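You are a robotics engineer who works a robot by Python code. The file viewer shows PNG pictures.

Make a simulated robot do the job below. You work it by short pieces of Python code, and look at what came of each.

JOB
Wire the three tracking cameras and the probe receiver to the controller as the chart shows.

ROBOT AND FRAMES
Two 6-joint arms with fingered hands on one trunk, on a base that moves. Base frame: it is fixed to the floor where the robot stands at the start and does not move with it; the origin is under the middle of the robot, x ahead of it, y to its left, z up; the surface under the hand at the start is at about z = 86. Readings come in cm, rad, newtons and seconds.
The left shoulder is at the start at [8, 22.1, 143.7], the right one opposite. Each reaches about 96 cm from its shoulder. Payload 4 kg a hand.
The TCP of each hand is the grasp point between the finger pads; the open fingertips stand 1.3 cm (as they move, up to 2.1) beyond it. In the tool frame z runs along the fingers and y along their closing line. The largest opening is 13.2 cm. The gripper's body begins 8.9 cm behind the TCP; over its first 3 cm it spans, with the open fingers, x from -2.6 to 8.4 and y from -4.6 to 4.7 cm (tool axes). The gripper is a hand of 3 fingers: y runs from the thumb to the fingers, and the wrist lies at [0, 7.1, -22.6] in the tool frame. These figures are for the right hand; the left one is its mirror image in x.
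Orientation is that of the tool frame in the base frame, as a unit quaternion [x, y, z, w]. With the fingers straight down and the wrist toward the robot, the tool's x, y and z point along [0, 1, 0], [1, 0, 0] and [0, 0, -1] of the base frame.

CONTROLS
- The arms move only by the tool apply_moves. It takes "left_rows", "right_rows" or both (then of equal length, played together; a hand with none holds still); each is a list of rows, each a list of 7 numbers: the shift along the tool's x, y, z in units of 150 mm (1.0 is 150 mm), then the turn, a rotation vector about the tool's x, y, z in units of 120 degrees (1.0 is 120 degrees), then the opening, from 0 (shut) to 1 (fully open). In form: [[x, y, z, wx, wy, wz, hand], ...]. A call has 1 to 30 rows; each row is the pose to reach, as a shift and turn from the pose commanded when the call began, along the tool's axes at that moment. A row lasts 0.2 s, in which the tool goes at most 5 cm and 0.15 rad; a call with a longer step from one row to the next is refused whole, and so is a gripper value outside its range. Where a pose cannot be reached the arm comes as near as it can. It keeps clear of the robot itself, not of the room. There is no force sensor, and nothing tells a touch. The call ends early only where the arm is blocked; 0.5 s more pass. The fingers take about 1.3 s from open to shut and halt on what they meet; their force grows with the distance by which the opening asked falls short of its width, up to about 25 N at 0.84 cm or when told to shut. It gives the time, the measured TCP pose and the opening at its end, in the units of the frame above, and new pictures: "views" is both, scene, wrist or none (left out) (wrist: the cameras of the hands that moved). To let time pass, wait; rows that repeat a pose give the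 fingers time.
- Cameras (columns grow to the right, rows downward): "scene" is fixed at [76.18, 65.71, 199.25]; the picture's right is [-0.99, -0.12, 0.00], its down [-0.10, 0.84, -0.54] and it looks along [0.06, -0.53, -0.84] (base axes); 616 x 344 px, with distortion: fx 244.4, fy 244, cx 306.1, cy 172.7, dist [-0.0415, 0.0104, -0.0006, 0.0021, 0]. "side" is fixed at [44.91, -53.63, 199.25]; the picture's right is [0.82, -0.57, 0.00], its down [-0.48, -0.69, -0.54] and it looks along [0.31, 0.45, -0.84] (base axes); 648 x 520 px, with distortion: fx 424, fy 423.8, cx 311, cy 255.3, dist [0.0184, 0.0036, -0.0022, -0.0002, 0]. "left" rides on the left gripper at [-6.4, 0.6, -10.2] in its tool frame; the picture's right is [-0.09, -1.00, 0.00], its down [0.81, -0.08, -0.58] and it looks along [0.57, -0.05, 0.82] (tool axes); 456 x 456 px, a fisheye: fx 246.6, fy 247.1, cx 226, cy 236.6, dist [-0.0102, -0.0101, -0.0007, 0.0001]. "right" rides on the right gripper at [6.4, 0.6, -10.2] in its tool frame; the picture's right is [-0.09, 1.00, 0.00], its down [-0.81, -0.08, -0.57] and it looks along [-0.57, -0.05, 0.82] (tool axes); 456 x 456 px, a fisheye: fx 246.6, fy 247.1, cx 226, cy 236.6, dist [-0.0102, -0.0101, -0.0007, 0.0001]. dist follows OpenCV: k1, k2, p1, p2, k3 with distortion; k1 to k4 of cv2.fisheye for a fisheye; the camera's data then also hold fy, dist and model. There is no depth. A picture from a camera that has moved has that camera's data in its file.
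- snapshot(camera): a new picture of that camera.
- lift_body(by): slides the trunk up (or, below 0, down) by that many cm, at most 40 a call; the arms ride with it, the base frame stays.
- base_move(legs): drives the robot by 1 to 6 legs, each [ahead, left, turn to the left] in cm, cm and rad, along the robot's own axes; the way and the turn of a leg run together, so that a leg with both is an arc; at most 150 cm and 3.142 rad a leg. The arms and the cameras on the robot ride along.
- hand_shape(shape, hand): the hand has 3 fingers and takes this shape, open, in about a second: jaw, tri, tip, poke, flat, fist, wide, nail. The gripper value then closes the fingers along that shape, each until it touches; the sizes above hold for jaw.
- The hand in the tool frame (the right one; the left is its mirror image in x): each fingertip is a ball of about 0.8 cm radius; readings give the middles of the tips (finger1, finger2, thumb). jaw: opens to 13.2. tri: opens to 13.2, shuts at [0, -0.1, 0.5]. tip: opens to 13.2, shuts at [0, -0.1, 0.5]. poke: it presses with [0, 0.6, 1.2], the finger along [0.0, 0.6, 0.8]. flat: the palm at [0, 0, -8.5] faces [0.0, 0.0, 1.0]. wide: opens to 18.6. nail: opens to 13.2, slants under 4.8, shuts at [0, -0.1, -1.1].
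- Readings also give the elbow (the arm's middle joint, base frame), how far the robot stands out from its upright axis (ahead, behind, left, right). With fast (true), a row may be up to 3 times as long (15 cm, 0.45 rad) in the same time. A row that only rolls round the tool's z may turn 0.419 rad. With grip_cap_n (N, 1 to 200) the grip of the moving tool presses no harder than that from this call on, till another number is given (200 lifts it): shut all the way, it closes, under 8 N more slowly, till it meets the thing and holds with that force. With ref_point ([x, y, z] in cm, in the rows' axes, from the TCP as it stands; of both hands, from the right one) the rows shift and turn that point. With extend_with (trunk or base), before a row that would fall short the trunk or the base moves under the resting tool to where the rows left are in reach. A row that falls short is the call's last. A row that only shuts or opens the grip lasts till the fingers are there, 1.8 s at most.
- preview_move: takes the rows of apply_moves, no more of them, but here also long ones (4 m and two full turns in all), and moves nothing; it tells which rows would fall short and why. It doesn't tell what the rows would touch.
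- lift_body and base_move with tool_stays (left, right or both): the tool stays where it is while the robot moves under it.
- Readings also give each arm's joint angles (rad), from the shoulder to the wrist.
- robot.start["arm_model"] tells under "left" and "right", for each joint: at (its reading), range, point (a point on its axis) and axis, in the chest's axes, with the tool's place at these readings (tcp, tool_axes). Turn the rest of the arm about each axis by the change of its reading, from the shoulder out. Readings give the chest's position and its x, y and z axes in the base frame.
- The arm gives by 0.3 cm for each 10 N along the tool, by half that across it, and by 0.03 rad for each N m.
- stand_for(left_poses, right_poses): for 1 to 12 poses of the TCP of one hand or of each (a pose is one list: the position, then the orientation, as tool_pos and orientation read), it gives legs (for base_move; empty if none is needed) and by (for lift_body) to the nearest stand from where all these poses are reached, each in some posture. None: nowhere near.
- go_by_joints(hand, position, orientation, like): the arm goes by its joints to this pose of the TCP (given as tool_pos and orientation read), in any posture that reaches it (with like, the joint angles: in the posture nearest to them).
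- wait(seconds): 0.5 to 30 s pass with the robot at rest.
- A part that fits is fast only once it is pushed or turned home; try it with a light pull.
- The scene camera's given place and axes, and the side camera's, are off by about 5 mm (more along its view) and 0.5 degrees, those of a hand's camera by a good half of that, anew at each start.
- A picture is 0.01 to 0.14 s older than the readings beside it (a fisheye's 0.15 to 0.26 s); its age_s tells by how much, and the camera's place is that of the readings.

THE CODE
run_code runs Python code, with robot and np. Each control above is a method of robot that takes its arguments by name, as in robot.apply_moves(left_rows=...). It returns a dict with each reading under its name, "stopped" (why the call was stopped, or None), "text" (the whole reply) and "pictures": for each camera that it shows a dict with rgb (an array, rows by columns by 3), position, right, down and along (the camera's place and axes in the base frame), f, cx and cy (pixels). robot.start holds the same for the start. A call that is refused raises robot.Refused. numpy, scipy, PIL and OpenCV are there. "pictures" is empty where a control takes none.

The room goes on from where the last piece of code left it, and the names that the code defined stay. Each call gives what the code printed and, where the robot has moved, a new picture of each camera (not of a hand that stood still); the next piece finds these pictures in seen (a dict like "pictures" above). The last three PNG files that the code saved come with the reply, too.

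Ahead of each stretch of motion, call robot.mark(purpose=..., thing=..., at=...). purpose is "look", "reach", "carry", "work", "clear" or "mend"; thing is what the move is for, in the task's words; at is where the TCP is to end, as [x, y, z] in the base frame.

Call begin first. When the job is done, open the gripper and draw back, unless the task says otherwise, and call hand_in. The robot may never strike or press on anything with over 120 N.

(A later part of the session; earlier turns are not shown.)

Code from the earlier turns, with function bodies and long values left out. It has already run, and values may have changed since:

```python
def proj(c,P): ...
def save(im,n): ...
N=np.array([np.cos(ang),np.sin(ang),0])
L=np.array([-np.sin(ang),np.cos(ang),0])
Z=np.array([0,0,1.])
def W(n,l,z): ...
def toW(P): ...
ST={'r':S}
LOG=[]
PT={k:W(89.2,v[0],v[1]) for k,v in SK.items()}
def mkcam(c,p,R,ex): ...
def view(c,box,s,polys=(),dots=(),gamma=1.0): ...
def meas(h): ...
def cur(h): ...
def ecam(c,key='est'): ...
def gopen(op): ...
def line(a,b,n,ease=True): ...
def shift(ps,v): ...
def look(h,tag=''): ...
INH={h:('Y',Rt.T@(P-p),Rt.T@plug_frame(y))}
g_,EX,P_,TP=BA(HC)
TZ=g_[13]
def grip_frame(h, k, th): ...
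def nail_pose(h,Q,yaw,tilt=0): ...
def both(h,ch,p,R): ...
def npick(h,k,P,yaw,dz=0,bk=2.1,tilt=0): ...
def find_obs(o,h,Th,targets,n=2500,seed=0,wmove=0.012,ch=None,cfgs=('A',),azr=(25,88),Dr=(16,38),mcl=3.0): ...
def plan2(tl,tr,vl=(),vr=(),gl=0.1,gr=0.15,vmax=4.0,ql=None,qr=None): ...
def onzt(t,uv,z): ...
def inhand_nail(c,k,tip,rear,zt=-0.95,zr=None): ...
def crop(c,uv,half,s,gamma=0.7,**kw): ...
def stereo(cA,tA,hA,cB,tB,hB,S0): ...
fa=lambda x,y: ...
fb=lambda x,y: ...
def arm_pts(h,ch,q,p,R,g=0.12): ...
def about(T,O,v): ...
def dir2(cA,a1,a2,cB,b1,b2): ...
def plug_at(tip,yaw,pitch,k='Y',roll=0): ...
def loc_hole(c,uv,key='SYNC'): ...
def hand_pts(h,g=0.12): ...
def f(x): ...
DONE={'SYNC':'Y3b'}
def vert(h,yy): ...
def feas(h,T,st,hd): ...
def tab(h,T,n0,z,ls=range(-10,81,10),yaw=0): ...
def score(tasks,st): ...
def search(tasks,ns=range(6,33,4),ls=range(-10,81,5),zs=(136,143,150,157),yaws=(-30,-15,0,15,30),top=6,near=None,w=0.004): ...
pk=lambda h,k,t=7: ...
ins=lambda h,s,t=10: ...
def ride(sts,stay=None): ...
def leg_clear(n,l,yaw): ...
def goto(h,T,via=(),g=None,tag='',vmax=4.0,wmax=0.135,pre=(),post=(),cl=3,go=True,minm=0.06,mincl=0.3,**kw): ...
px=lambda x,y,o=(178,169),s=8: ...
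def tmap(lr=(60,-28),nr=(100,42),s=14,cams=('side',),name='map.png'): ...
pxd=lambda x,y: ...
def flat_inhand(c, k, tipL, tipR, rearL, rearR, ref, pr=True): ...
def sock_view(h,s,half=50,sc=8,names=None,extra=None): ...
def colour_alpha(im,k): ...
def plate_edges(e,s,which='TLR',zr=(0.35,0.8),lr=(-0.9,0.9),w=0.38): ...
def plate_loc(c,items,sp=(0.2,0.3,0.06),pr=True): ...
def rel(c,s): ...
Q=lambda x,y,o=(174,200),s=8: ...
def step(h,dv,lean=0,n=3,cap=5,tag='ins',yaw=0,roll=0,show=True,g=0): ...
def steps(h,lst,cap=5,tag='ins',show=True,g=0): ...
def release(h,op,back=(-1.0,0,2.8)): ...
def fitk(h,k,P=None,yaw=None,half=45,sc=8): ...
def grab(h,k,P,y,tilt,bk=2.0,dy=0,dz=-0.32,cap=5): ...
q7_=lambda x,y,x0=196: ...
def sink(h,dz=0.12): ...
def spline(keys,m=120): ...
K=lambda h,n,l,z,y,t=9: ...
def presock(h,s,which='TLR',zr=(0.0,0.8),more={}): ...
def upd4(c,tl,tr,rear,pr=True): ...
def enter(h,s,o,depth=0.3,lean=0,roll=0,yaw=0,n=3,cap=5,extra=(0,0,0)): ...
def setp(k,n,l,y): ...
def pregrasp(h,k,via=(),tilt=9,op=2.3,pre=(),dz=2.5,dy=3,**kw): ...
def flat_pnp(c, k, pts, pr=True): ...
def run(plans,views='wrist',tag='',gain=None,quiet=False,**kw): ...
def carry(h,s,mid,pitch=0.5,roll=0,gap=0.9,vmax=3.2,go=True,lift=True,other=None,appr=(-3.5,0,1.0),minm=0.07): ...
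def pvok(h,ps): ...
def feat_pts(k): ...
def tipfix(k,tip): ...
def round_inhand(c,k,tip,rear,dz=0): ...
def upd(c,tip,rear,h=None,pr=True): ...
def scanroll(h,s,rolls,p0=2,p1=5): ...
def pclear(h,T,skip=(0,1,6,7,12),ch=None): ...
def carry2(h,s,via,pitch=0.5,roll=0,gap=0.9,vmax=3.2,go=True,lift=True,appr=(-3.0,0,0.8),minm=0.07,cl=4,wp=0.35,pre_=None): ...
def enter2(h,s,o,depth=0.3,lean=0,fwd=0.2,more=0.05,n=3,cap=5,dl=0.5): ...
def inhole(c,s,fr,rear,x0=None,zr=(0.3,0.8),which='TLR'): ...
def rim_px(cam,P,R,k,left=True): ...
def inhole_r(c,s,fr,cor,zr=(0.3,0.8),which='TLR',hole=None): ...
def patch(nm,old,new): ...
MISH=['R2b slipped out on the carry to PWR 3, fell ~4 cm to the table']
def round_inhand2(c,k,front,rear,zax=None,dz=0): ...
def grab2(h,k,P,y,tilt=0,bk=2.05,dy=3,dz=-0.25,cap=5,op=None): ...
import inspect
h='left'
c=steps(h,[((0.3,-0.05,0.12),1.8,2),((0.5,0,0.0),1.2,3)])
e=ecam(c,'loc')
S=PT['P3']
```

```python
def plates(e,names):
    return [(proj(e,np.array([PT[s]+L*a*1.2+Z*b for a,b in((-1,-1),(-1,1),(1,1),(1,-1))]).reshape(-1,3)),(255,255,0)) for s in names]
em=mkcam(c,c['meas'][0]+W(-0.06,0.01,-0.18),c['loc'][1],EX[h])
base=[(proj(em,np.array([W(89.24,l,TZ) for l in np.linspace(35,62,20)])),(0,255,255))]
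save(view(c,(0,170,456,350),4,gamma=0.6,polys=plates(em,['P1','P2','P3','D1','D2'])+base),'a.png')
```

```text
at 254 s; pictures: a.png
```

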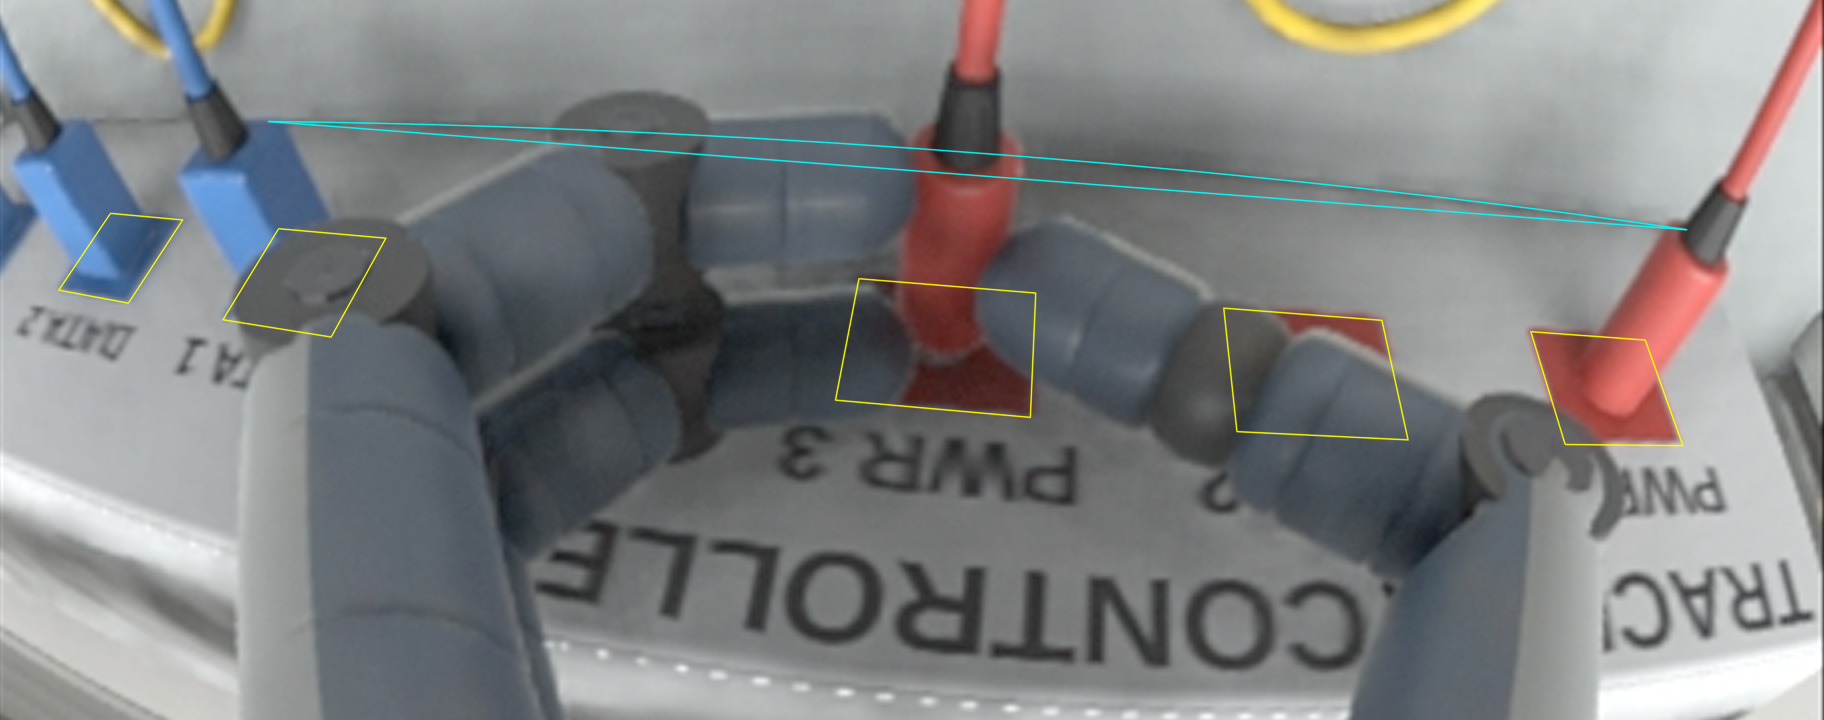

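```python
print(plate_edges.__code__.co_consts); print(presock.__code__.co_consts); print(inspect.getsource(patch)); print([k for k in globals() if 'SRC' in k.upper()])
e=ecam(c,'loc'); print(plate_edges(em,'P3','T'))
```

```text
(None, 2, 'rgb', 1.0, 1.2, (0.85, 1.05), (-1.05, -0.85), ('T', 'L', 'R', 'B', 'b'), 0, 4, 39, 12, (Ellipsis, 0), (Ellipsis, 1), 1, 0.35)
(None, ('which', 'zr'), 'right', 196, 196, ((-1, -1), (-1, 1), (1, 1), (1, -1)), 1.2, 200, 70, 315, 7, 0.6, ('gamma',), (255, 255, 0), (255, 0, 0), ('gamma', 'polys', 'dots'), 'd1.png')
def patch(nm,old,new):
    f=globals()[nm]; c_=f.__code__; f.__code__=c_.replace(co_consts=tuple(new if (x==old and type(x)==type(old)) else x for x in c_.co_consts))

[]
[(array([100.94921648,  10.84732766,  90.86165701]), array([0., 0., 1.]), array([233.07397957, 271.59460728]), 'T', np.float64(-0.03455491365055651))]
at 254 s; pictures: none, as the robot has not moved
```

```python
MISH.append('R2b slid in the grip at PWR 3; regripped') if isinstance(MISH,list) else None
T0=cur(h); Tm=meas(h)
T1=(Tm[0].copy(),T0[1]); T2=about(T1,T1[0],2.3*L); T2=(W(86.95,48.30,89.0),T2[1])
print(np.degrees(np.arcsin(T2[1][:,2]@N)),pclear(h,T2))
robot.mark(purpose='mend',thing='grip red power plug farther back',at=T2[0].tolist())
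r=run({h:([T1,T1]+line(T1,T2,3),[0,gopen(1.45)]+[gopen(1.45)]*3)},tag='regrip',grip_cap_n=5); c=ST[h]
save(view(c,(196,190,276,305),7,gamma=0.6),'d1.png')
```

```text
10.560742974286201 (0.1, 1, 24, 0.42)
left W [86.9  48.44 88.96] err [-0.05  0.14 -0.04] [ 0.1 -0.2 -0.1] open 1.44  t 256.2
at 256 s; pictures: scene, left, side, d1.png
```

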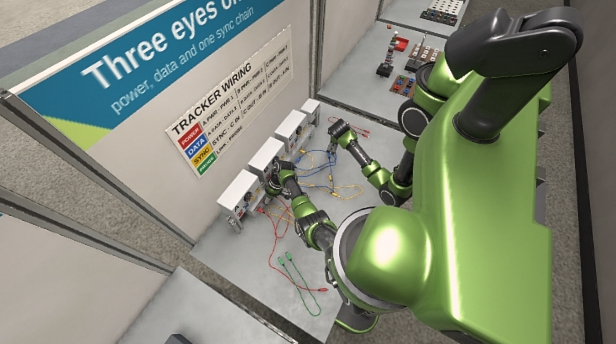

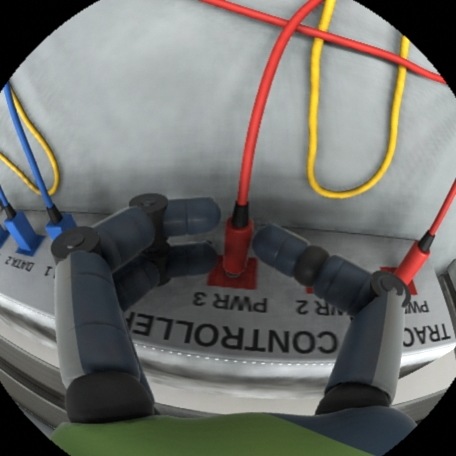

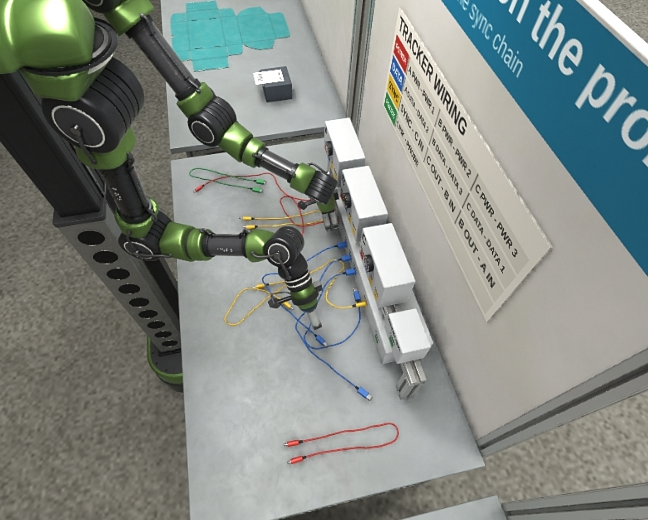

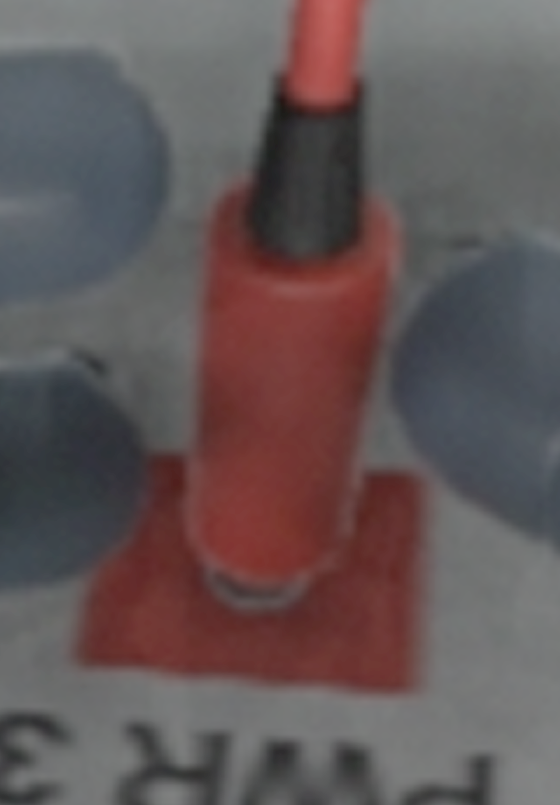

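```python
x=inhole(c,'P3',(262,512),(304,192))
save(view(c,(160,190,456,320),6,gamma=0.6),'a.png')
```

```text
loc-cmd [ 0.07  0.02 -0.14] loc-meas [ 0.12 -0.12 -0.11] res {'T': 0.01, 'L': 0.03, 'R': 0.03}
gap 0.37 yaw -3.5 pitch 7.2 res [ 0.4  0.1 -0.1 -0. ] mid in tool [ 0.66 -0.14 -0.69] was [ 0.64 -0.08 -0.86] grip off axis [ 0.15 -0.3 ]
at 256 s; pictures: d2.png, a.png
```

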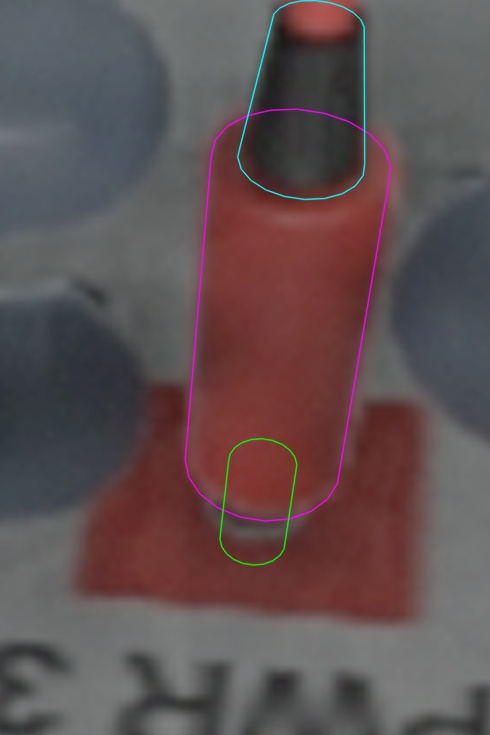

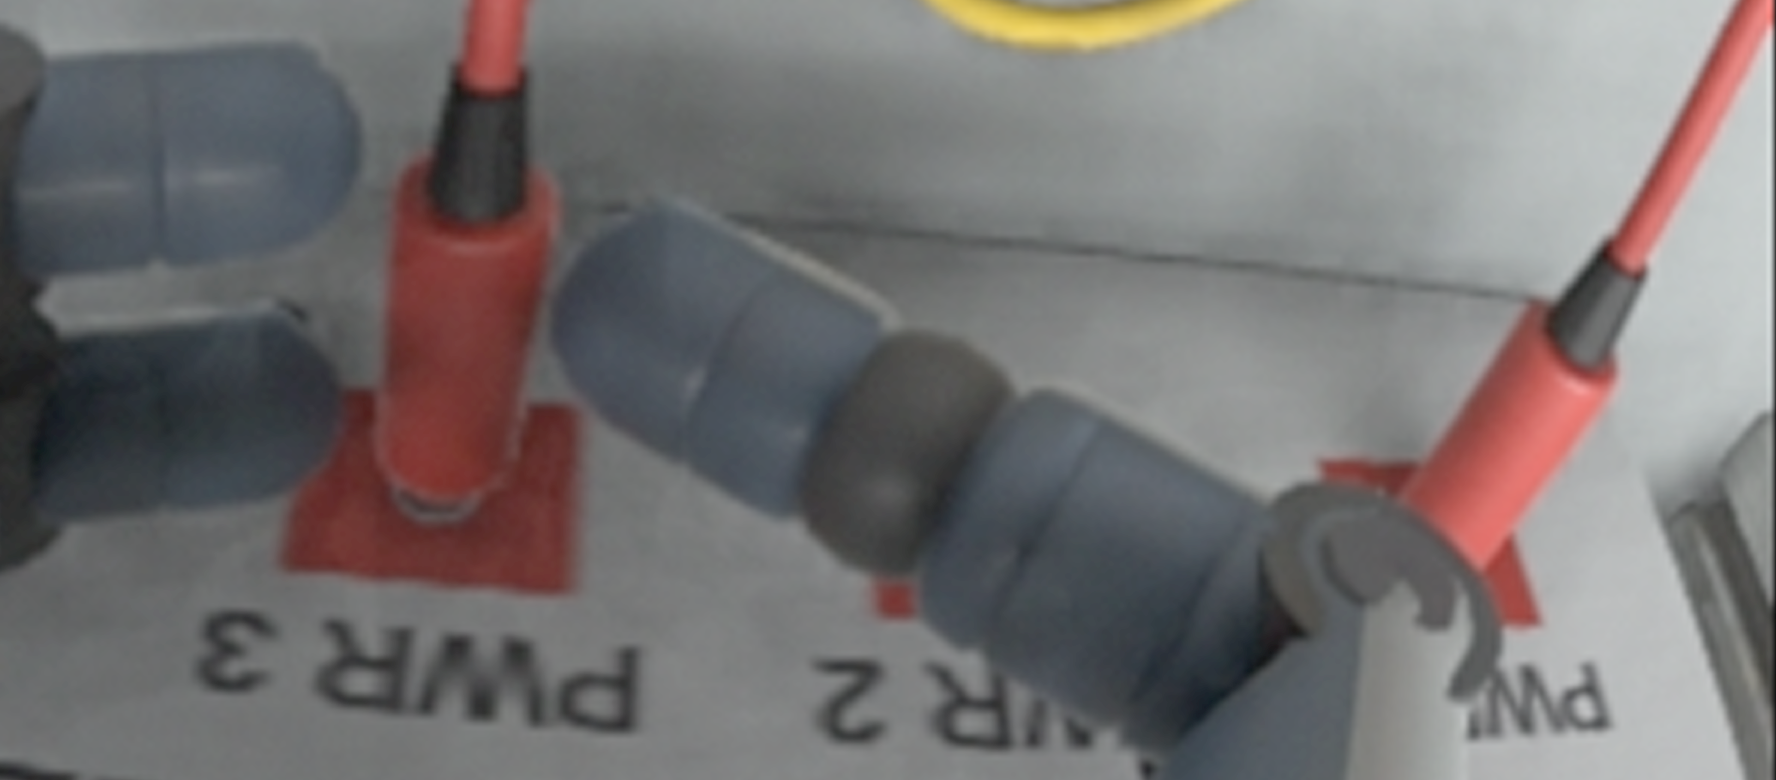

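```python
T0=cur(h); T1=shift(T0,W(-0.12,0.0,-0.14))
robot.mark(purpose='mend',thing='grip red power plug farther back',at=T1[0].tolist())
r=run({h:([T1,T1,T1,T1],[gopen(1.45),0,0,0])},tag='regrip',grip_cap_n=9); c=ST[h]
save(view(c,(196,200,266,305),7,gamma=0.6),'d1.png')
```

```text
left W [86.69 48.38 88.75] err [-0.14  0.08 -0.11] [ 0.1 -0.2 -0.1] open 0.79 [[-1.23, 1.1, -1.08], [1.21, 1.2, -1.09], [0.03, -1.13, -1.25]] t 257.5
at 258 s; pictures: scene, left, side, d1.png
```

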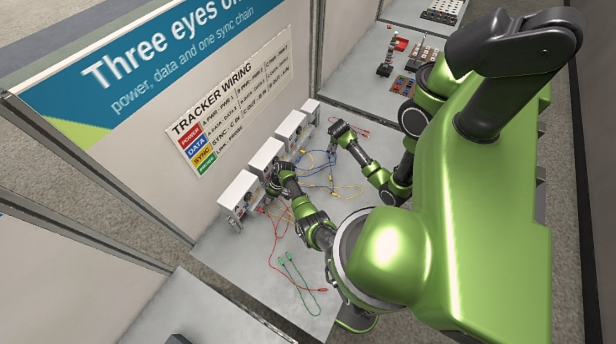

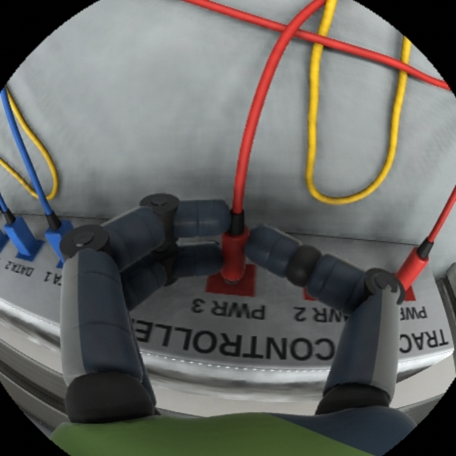

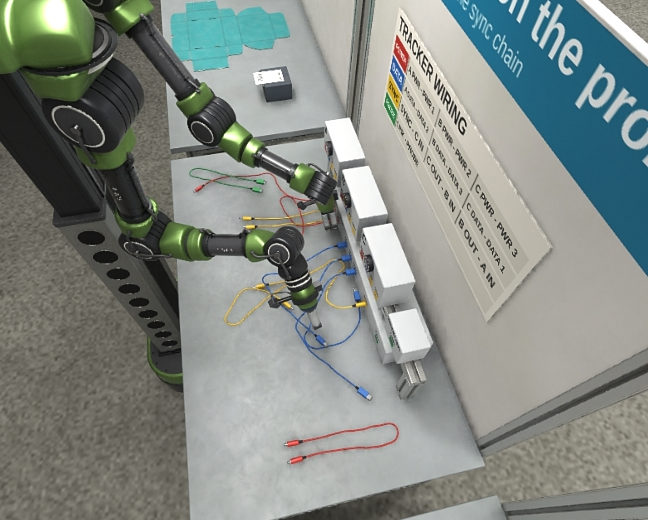

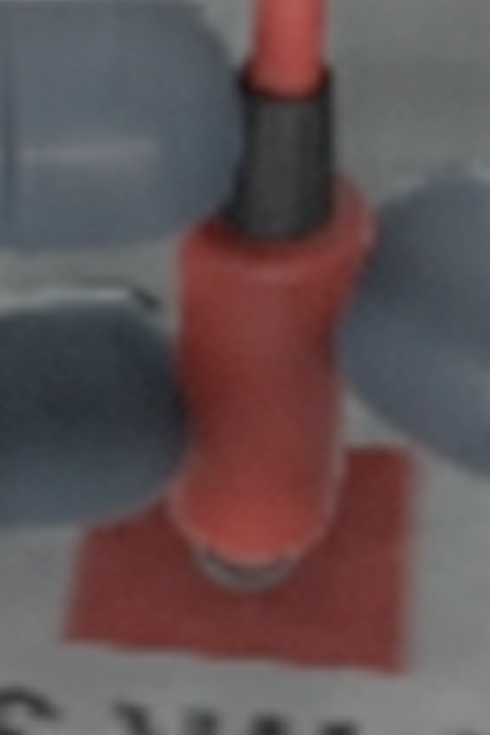

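```python
x=inhole(c,'P3',(250,557),(279,242))
```

```text
loc-cmd [-0.11  0.08 -0.23] loc-meas [ 0.03  0.   -0.12] res {'T': 0.02, 'L': 0.04, 'R': 0.04}
gap 0.39 yaw -2.2 pitch 7.9 res [ 0.2  0.  -0.  -0. ] mid in tool [ 0.97 -0.05 -0.82] was [ 0.64 -0.08 -0.86] grip off axis [ 0.09 -0.33]
at 258 s; pictures: d2.png
```

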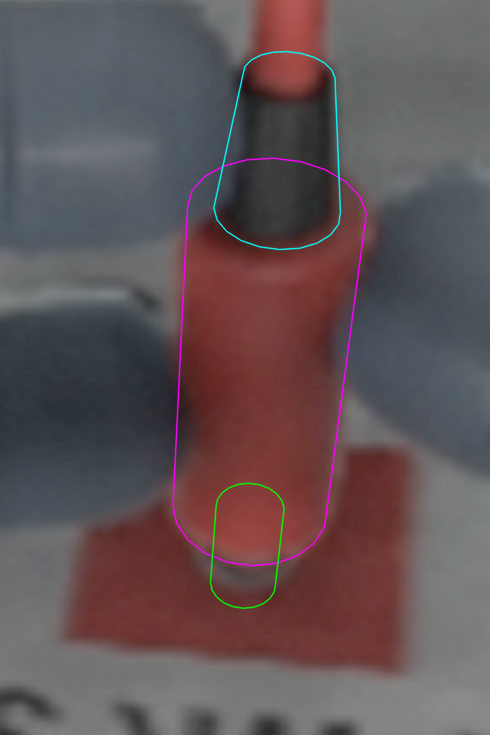

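```python
INH[h]=('R',np.array([0.97,-0.05,-0.82]),INH[h][2])
robot.mark(purpose='work',thing='press red power plug home in PWR 3',at=(cur(h)[0]+W(0.6,-0.1,0.55)).tolist())
c=steps(h,[((0.05,-0.1,0.58),0,3),((0.5,0,0.0),1.0,3)],cap=9)
```

```text
clear (-0.1, 1, 24, 0.41)
left W [86.86 48.46 89.23] err [-0.53  0.26 -0.21] [0.1 0.5 0. ] open 0.7 [[-1.25, 1.12, -1.18], [1.2, 1.12, -1.08], [0.03, -1.13, -1.25]] t 259.0
at 259 s; pictures: scene, left, side, d1.png
```

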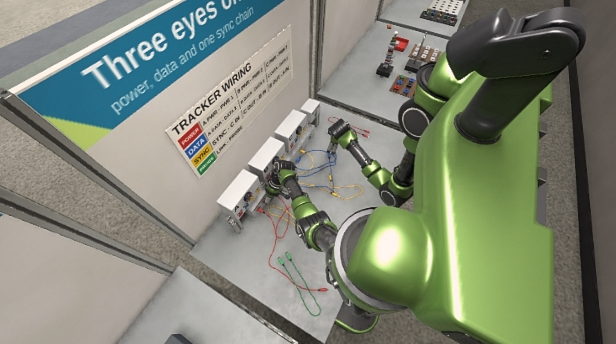

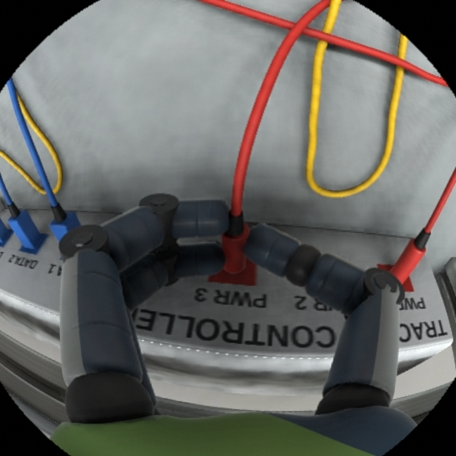

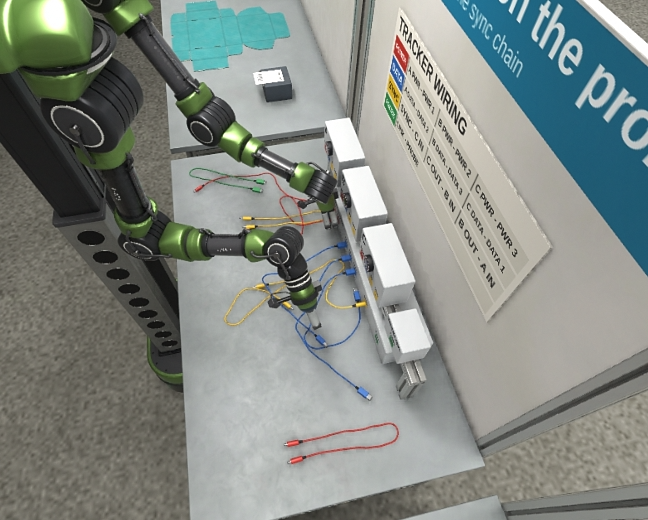

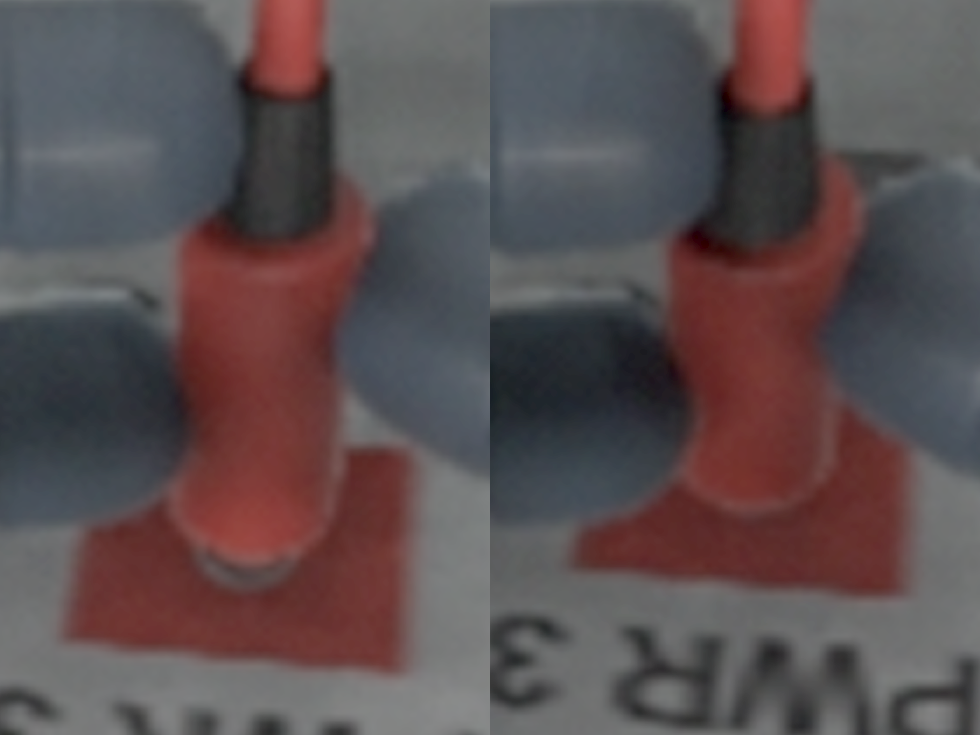

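```python
x=inhole(c,'P3',(755,510),(768,248),zr=(0.55,0.9))
```

```text
loc-cmd [-0.54  0.12 -0.26] loc-meas [-0.01 -0.13 -0.05] res {'T': 0.01, 'L': 0.02, 'R': 0.02}
gap 0.25 yaw -1.1 pitch -2.2 res [-0.1 -0.   0.   0. ] mid in tool [ 0.91 -0.1  -0.58] was [ 0.97 -0.05 -0.82] grip off axis [0.04 0.09]
at 259 s; pictures: d2.png
```

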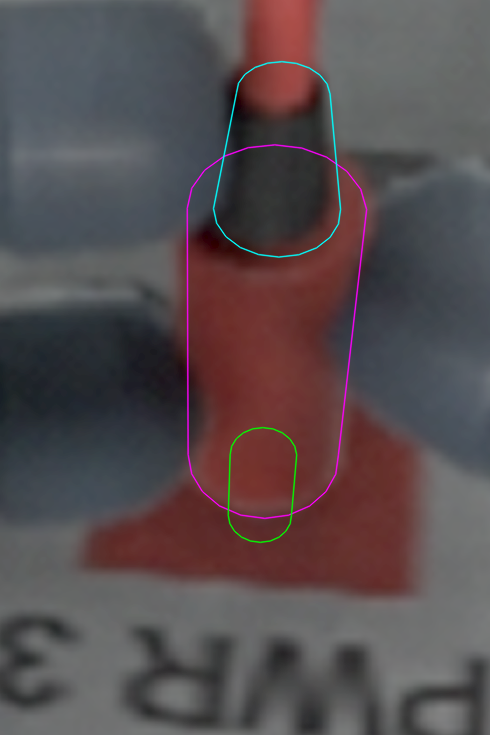

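```python
c=steps(h,[((0.42,-0.03,-0.06),0.8,3)],cap=9)
```

```text
clear (-0.4, 1, 24, 0.43)
left W [87.14 48.35 89.27] err [-0.68  0.18 -0.12] [ 0.4  0.4 -0.2] open 0.74 [[-1.21, 1.11, -1.25], [1.2, 1.12, -1.08], [0.02, -1.11, -1.28]] t 260.0
at 260 s; pictures: scene, side, d1.png
```

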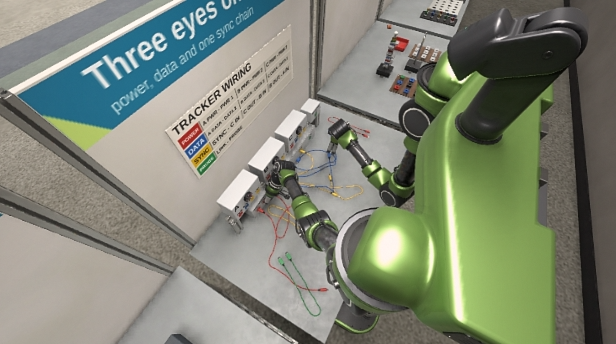

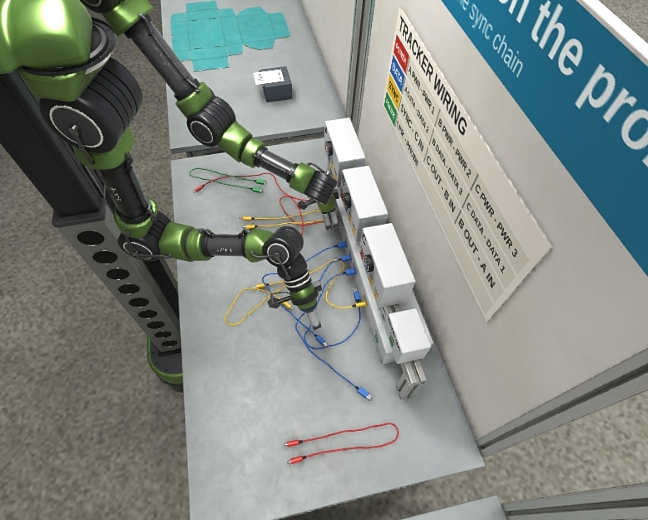

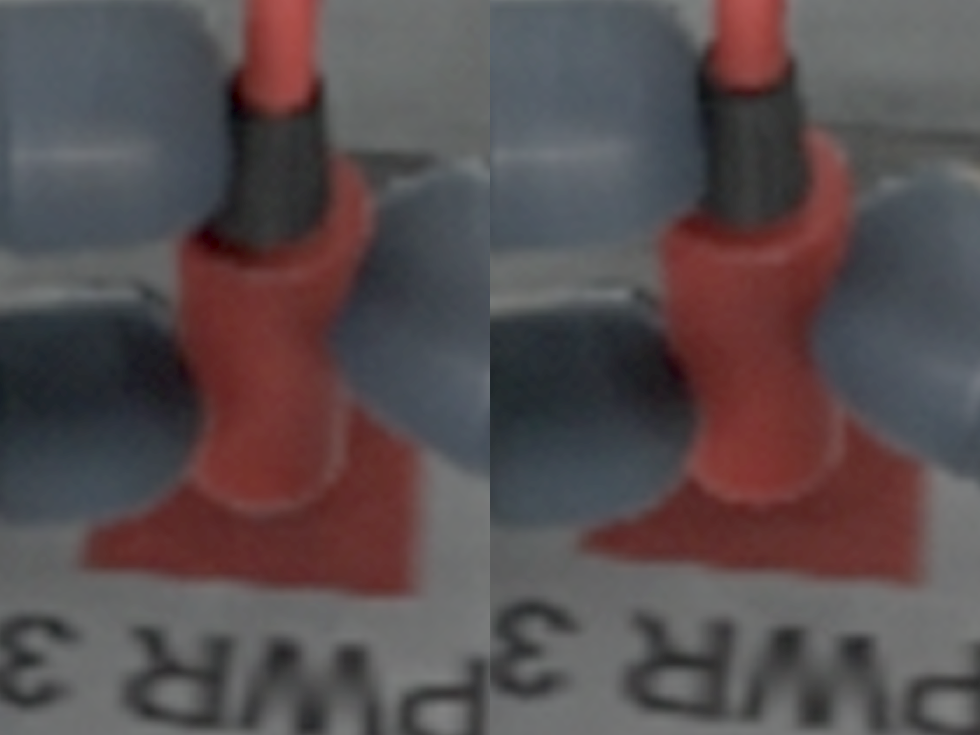

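```python
x=inhole(c,'P3',(757,503),(755,230),zr=(0.55,0.9))
cs=[x for x in LOG if x.get('name')=='right' and 'meas' in x and abs(toW(x['meas'][0])[1]-58.6)<0.5 and toW(x['meas'][0])[0]>86.5]
save(np.hstack([view(x,(196,200,266,305),6,gamma=0.6) for x in cs[-4:]]),'a.png')
```

```text
loc-cmd [-0.81  0.05 -0.2 ] loc-meas [-0.13 -0.14 -0.09] res {'T': 0.01, 'L': 0.0, 'R': 0.0}
gap 0.14 yaw 2.9 pitch -0.1 res [ 1.6 -0.1 -0.1  0. ] mid in tool [ 0.87 -0.11 -0.52] was [ 0.97 -0.05 -0.82] grip off axis [-0.11  0.  ]
at 260 s; pictures: d2.png, a.png
```

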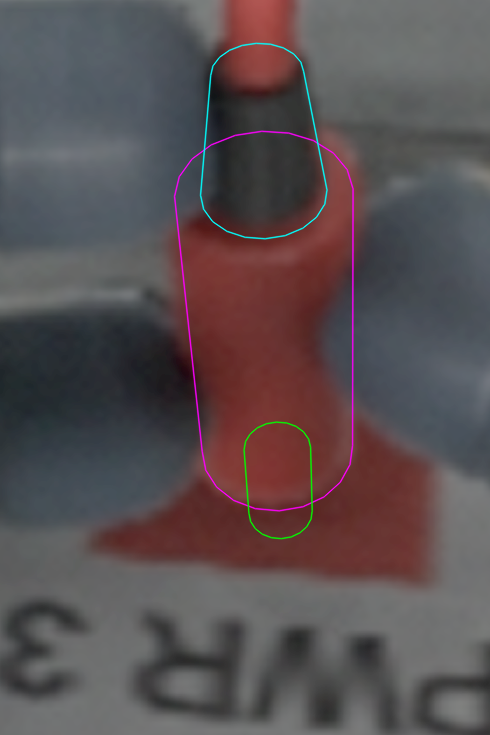

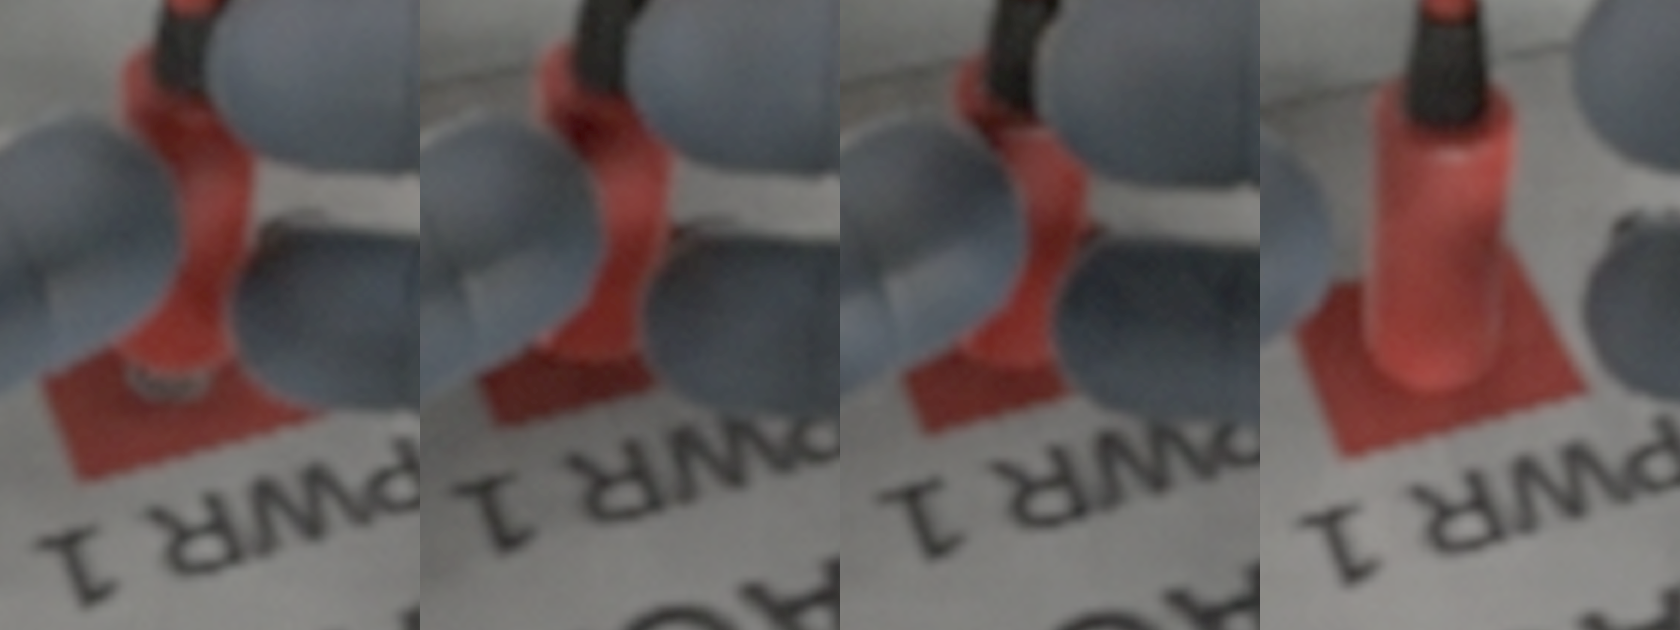

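```python
c=steps(h,[((0.0,0.1,0.03),0.3,1),((0.3,0.02,0.0),0.5,3)],cap=9)
```

```text
clear (-0.5, 1, 24, 0.44)
left W [87.51 48.4  89.26] err [-0.62  0.11 -0.16] [0.4 0.3 0. ] open 0.75 [[-1.18, 1.2, -1.08], [1.2, 1.12, -1.08], [0.02, -1.11, -1.28]] t 261.4
at 261 s; pictures: scene, left, side, d1.png
```

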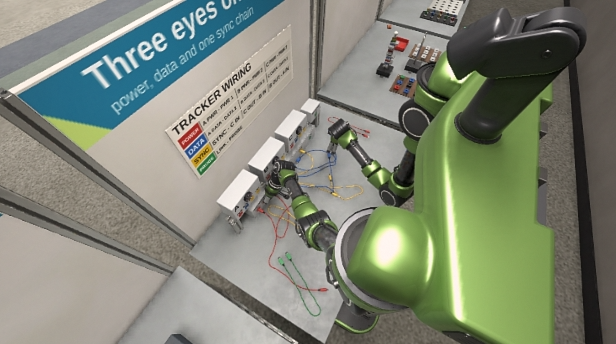

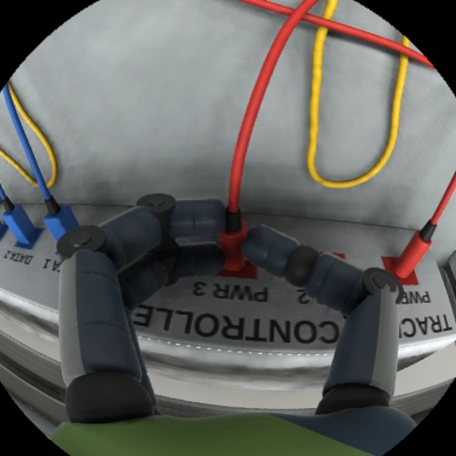

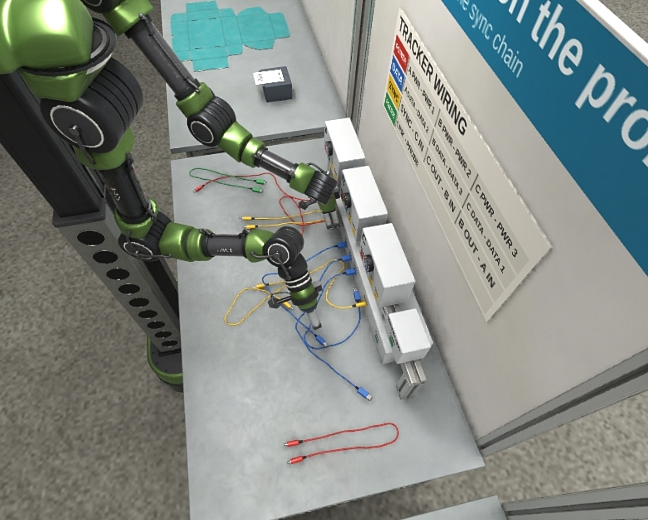

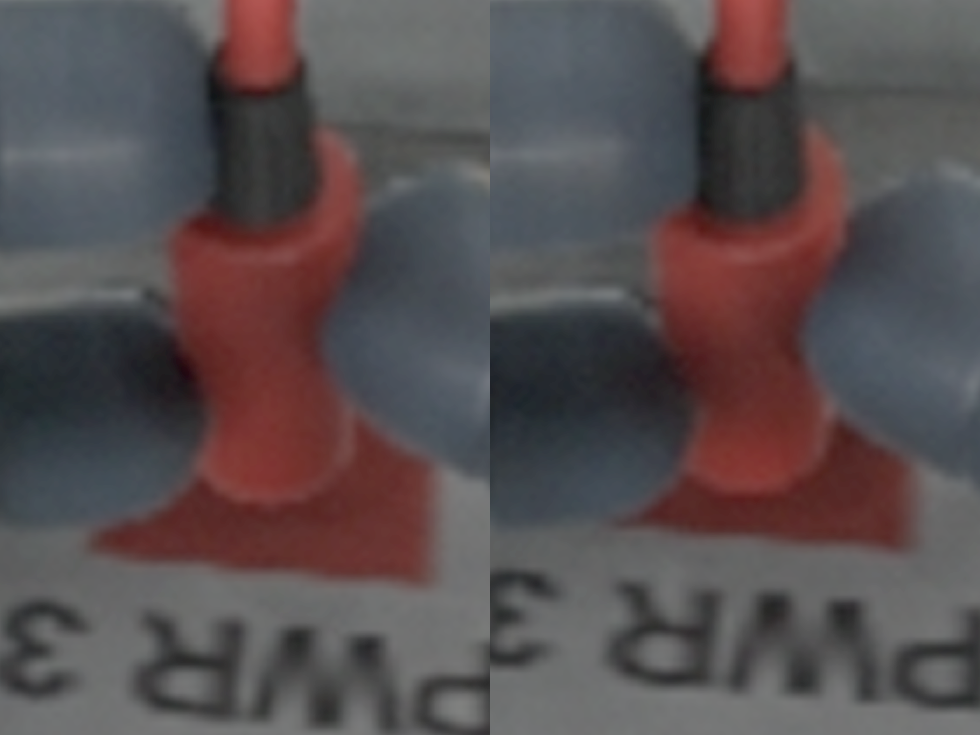

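```python
robot.mark(purpose='work',thing='check red power plug in PWR 3 with a light pull',at=(cur(h)[0]+W(-1.1,0,0)).tolist())
c=steps(h,[((0.12,0,0),0,1),((-1.3,0.05,-0.05),0,4)],cap=9)
```

```text
clear (0.7, 1, 24, 0.42)
left W [87.27 48.54 89.29] err [ 0.31  0.2  -0.08] [0.1 0.  0.2] open 0.67 [[-1.27, 1.11, -1.11], [1.2, 1.12, -1.08], [0.02, -1.11, -1.28]] t 262.8
at 263 s; pictures: scene, side, d1.png
```

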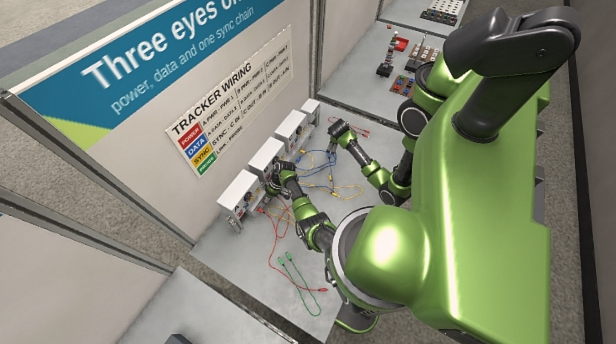

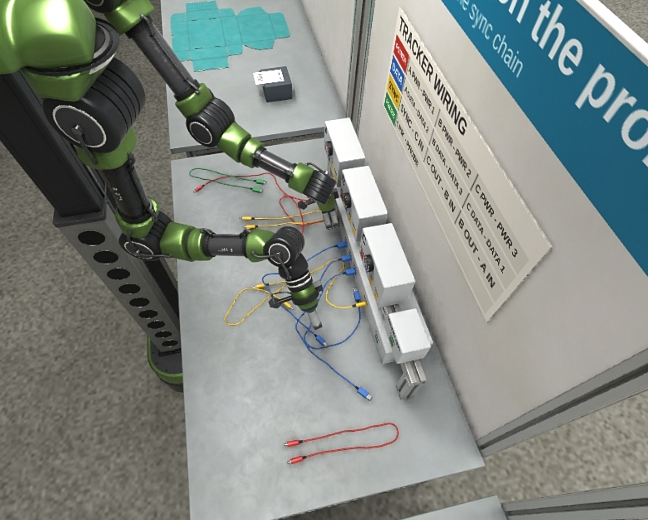

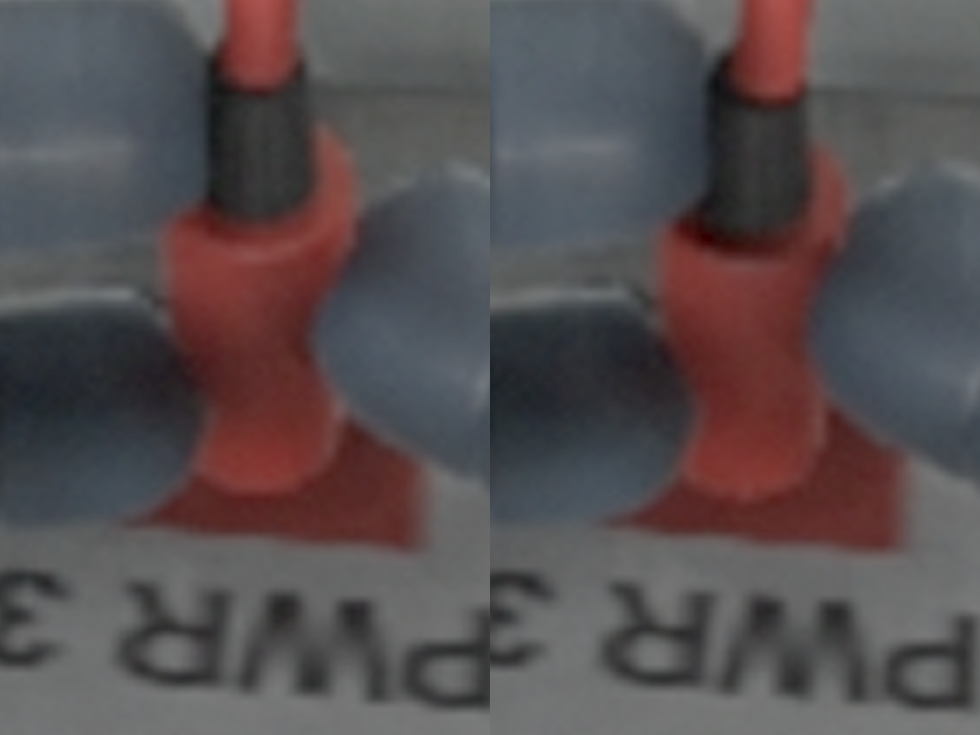

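```python
print(DONE)
try: DONE['P3']='R2b'
except Exception: DONE.append('P3')
cr=look('right'); save(view(cr,(0,0,456,456),3.5,gamma=0.8) if False else view(cr,(0,0,456,456),4,gamma=0.8),'a.png')
tmap(lr=(45,-15),nr=(92,46),s=16,cams=('right','scene'))
```

```text
{'SYNC': 'Y3b', 'D3': 'B1b', 'D2': 'B3b', 'D1': 'B2b', 'P1': 'R1b'}
at 263 s; pictures: a.png, map.png
```

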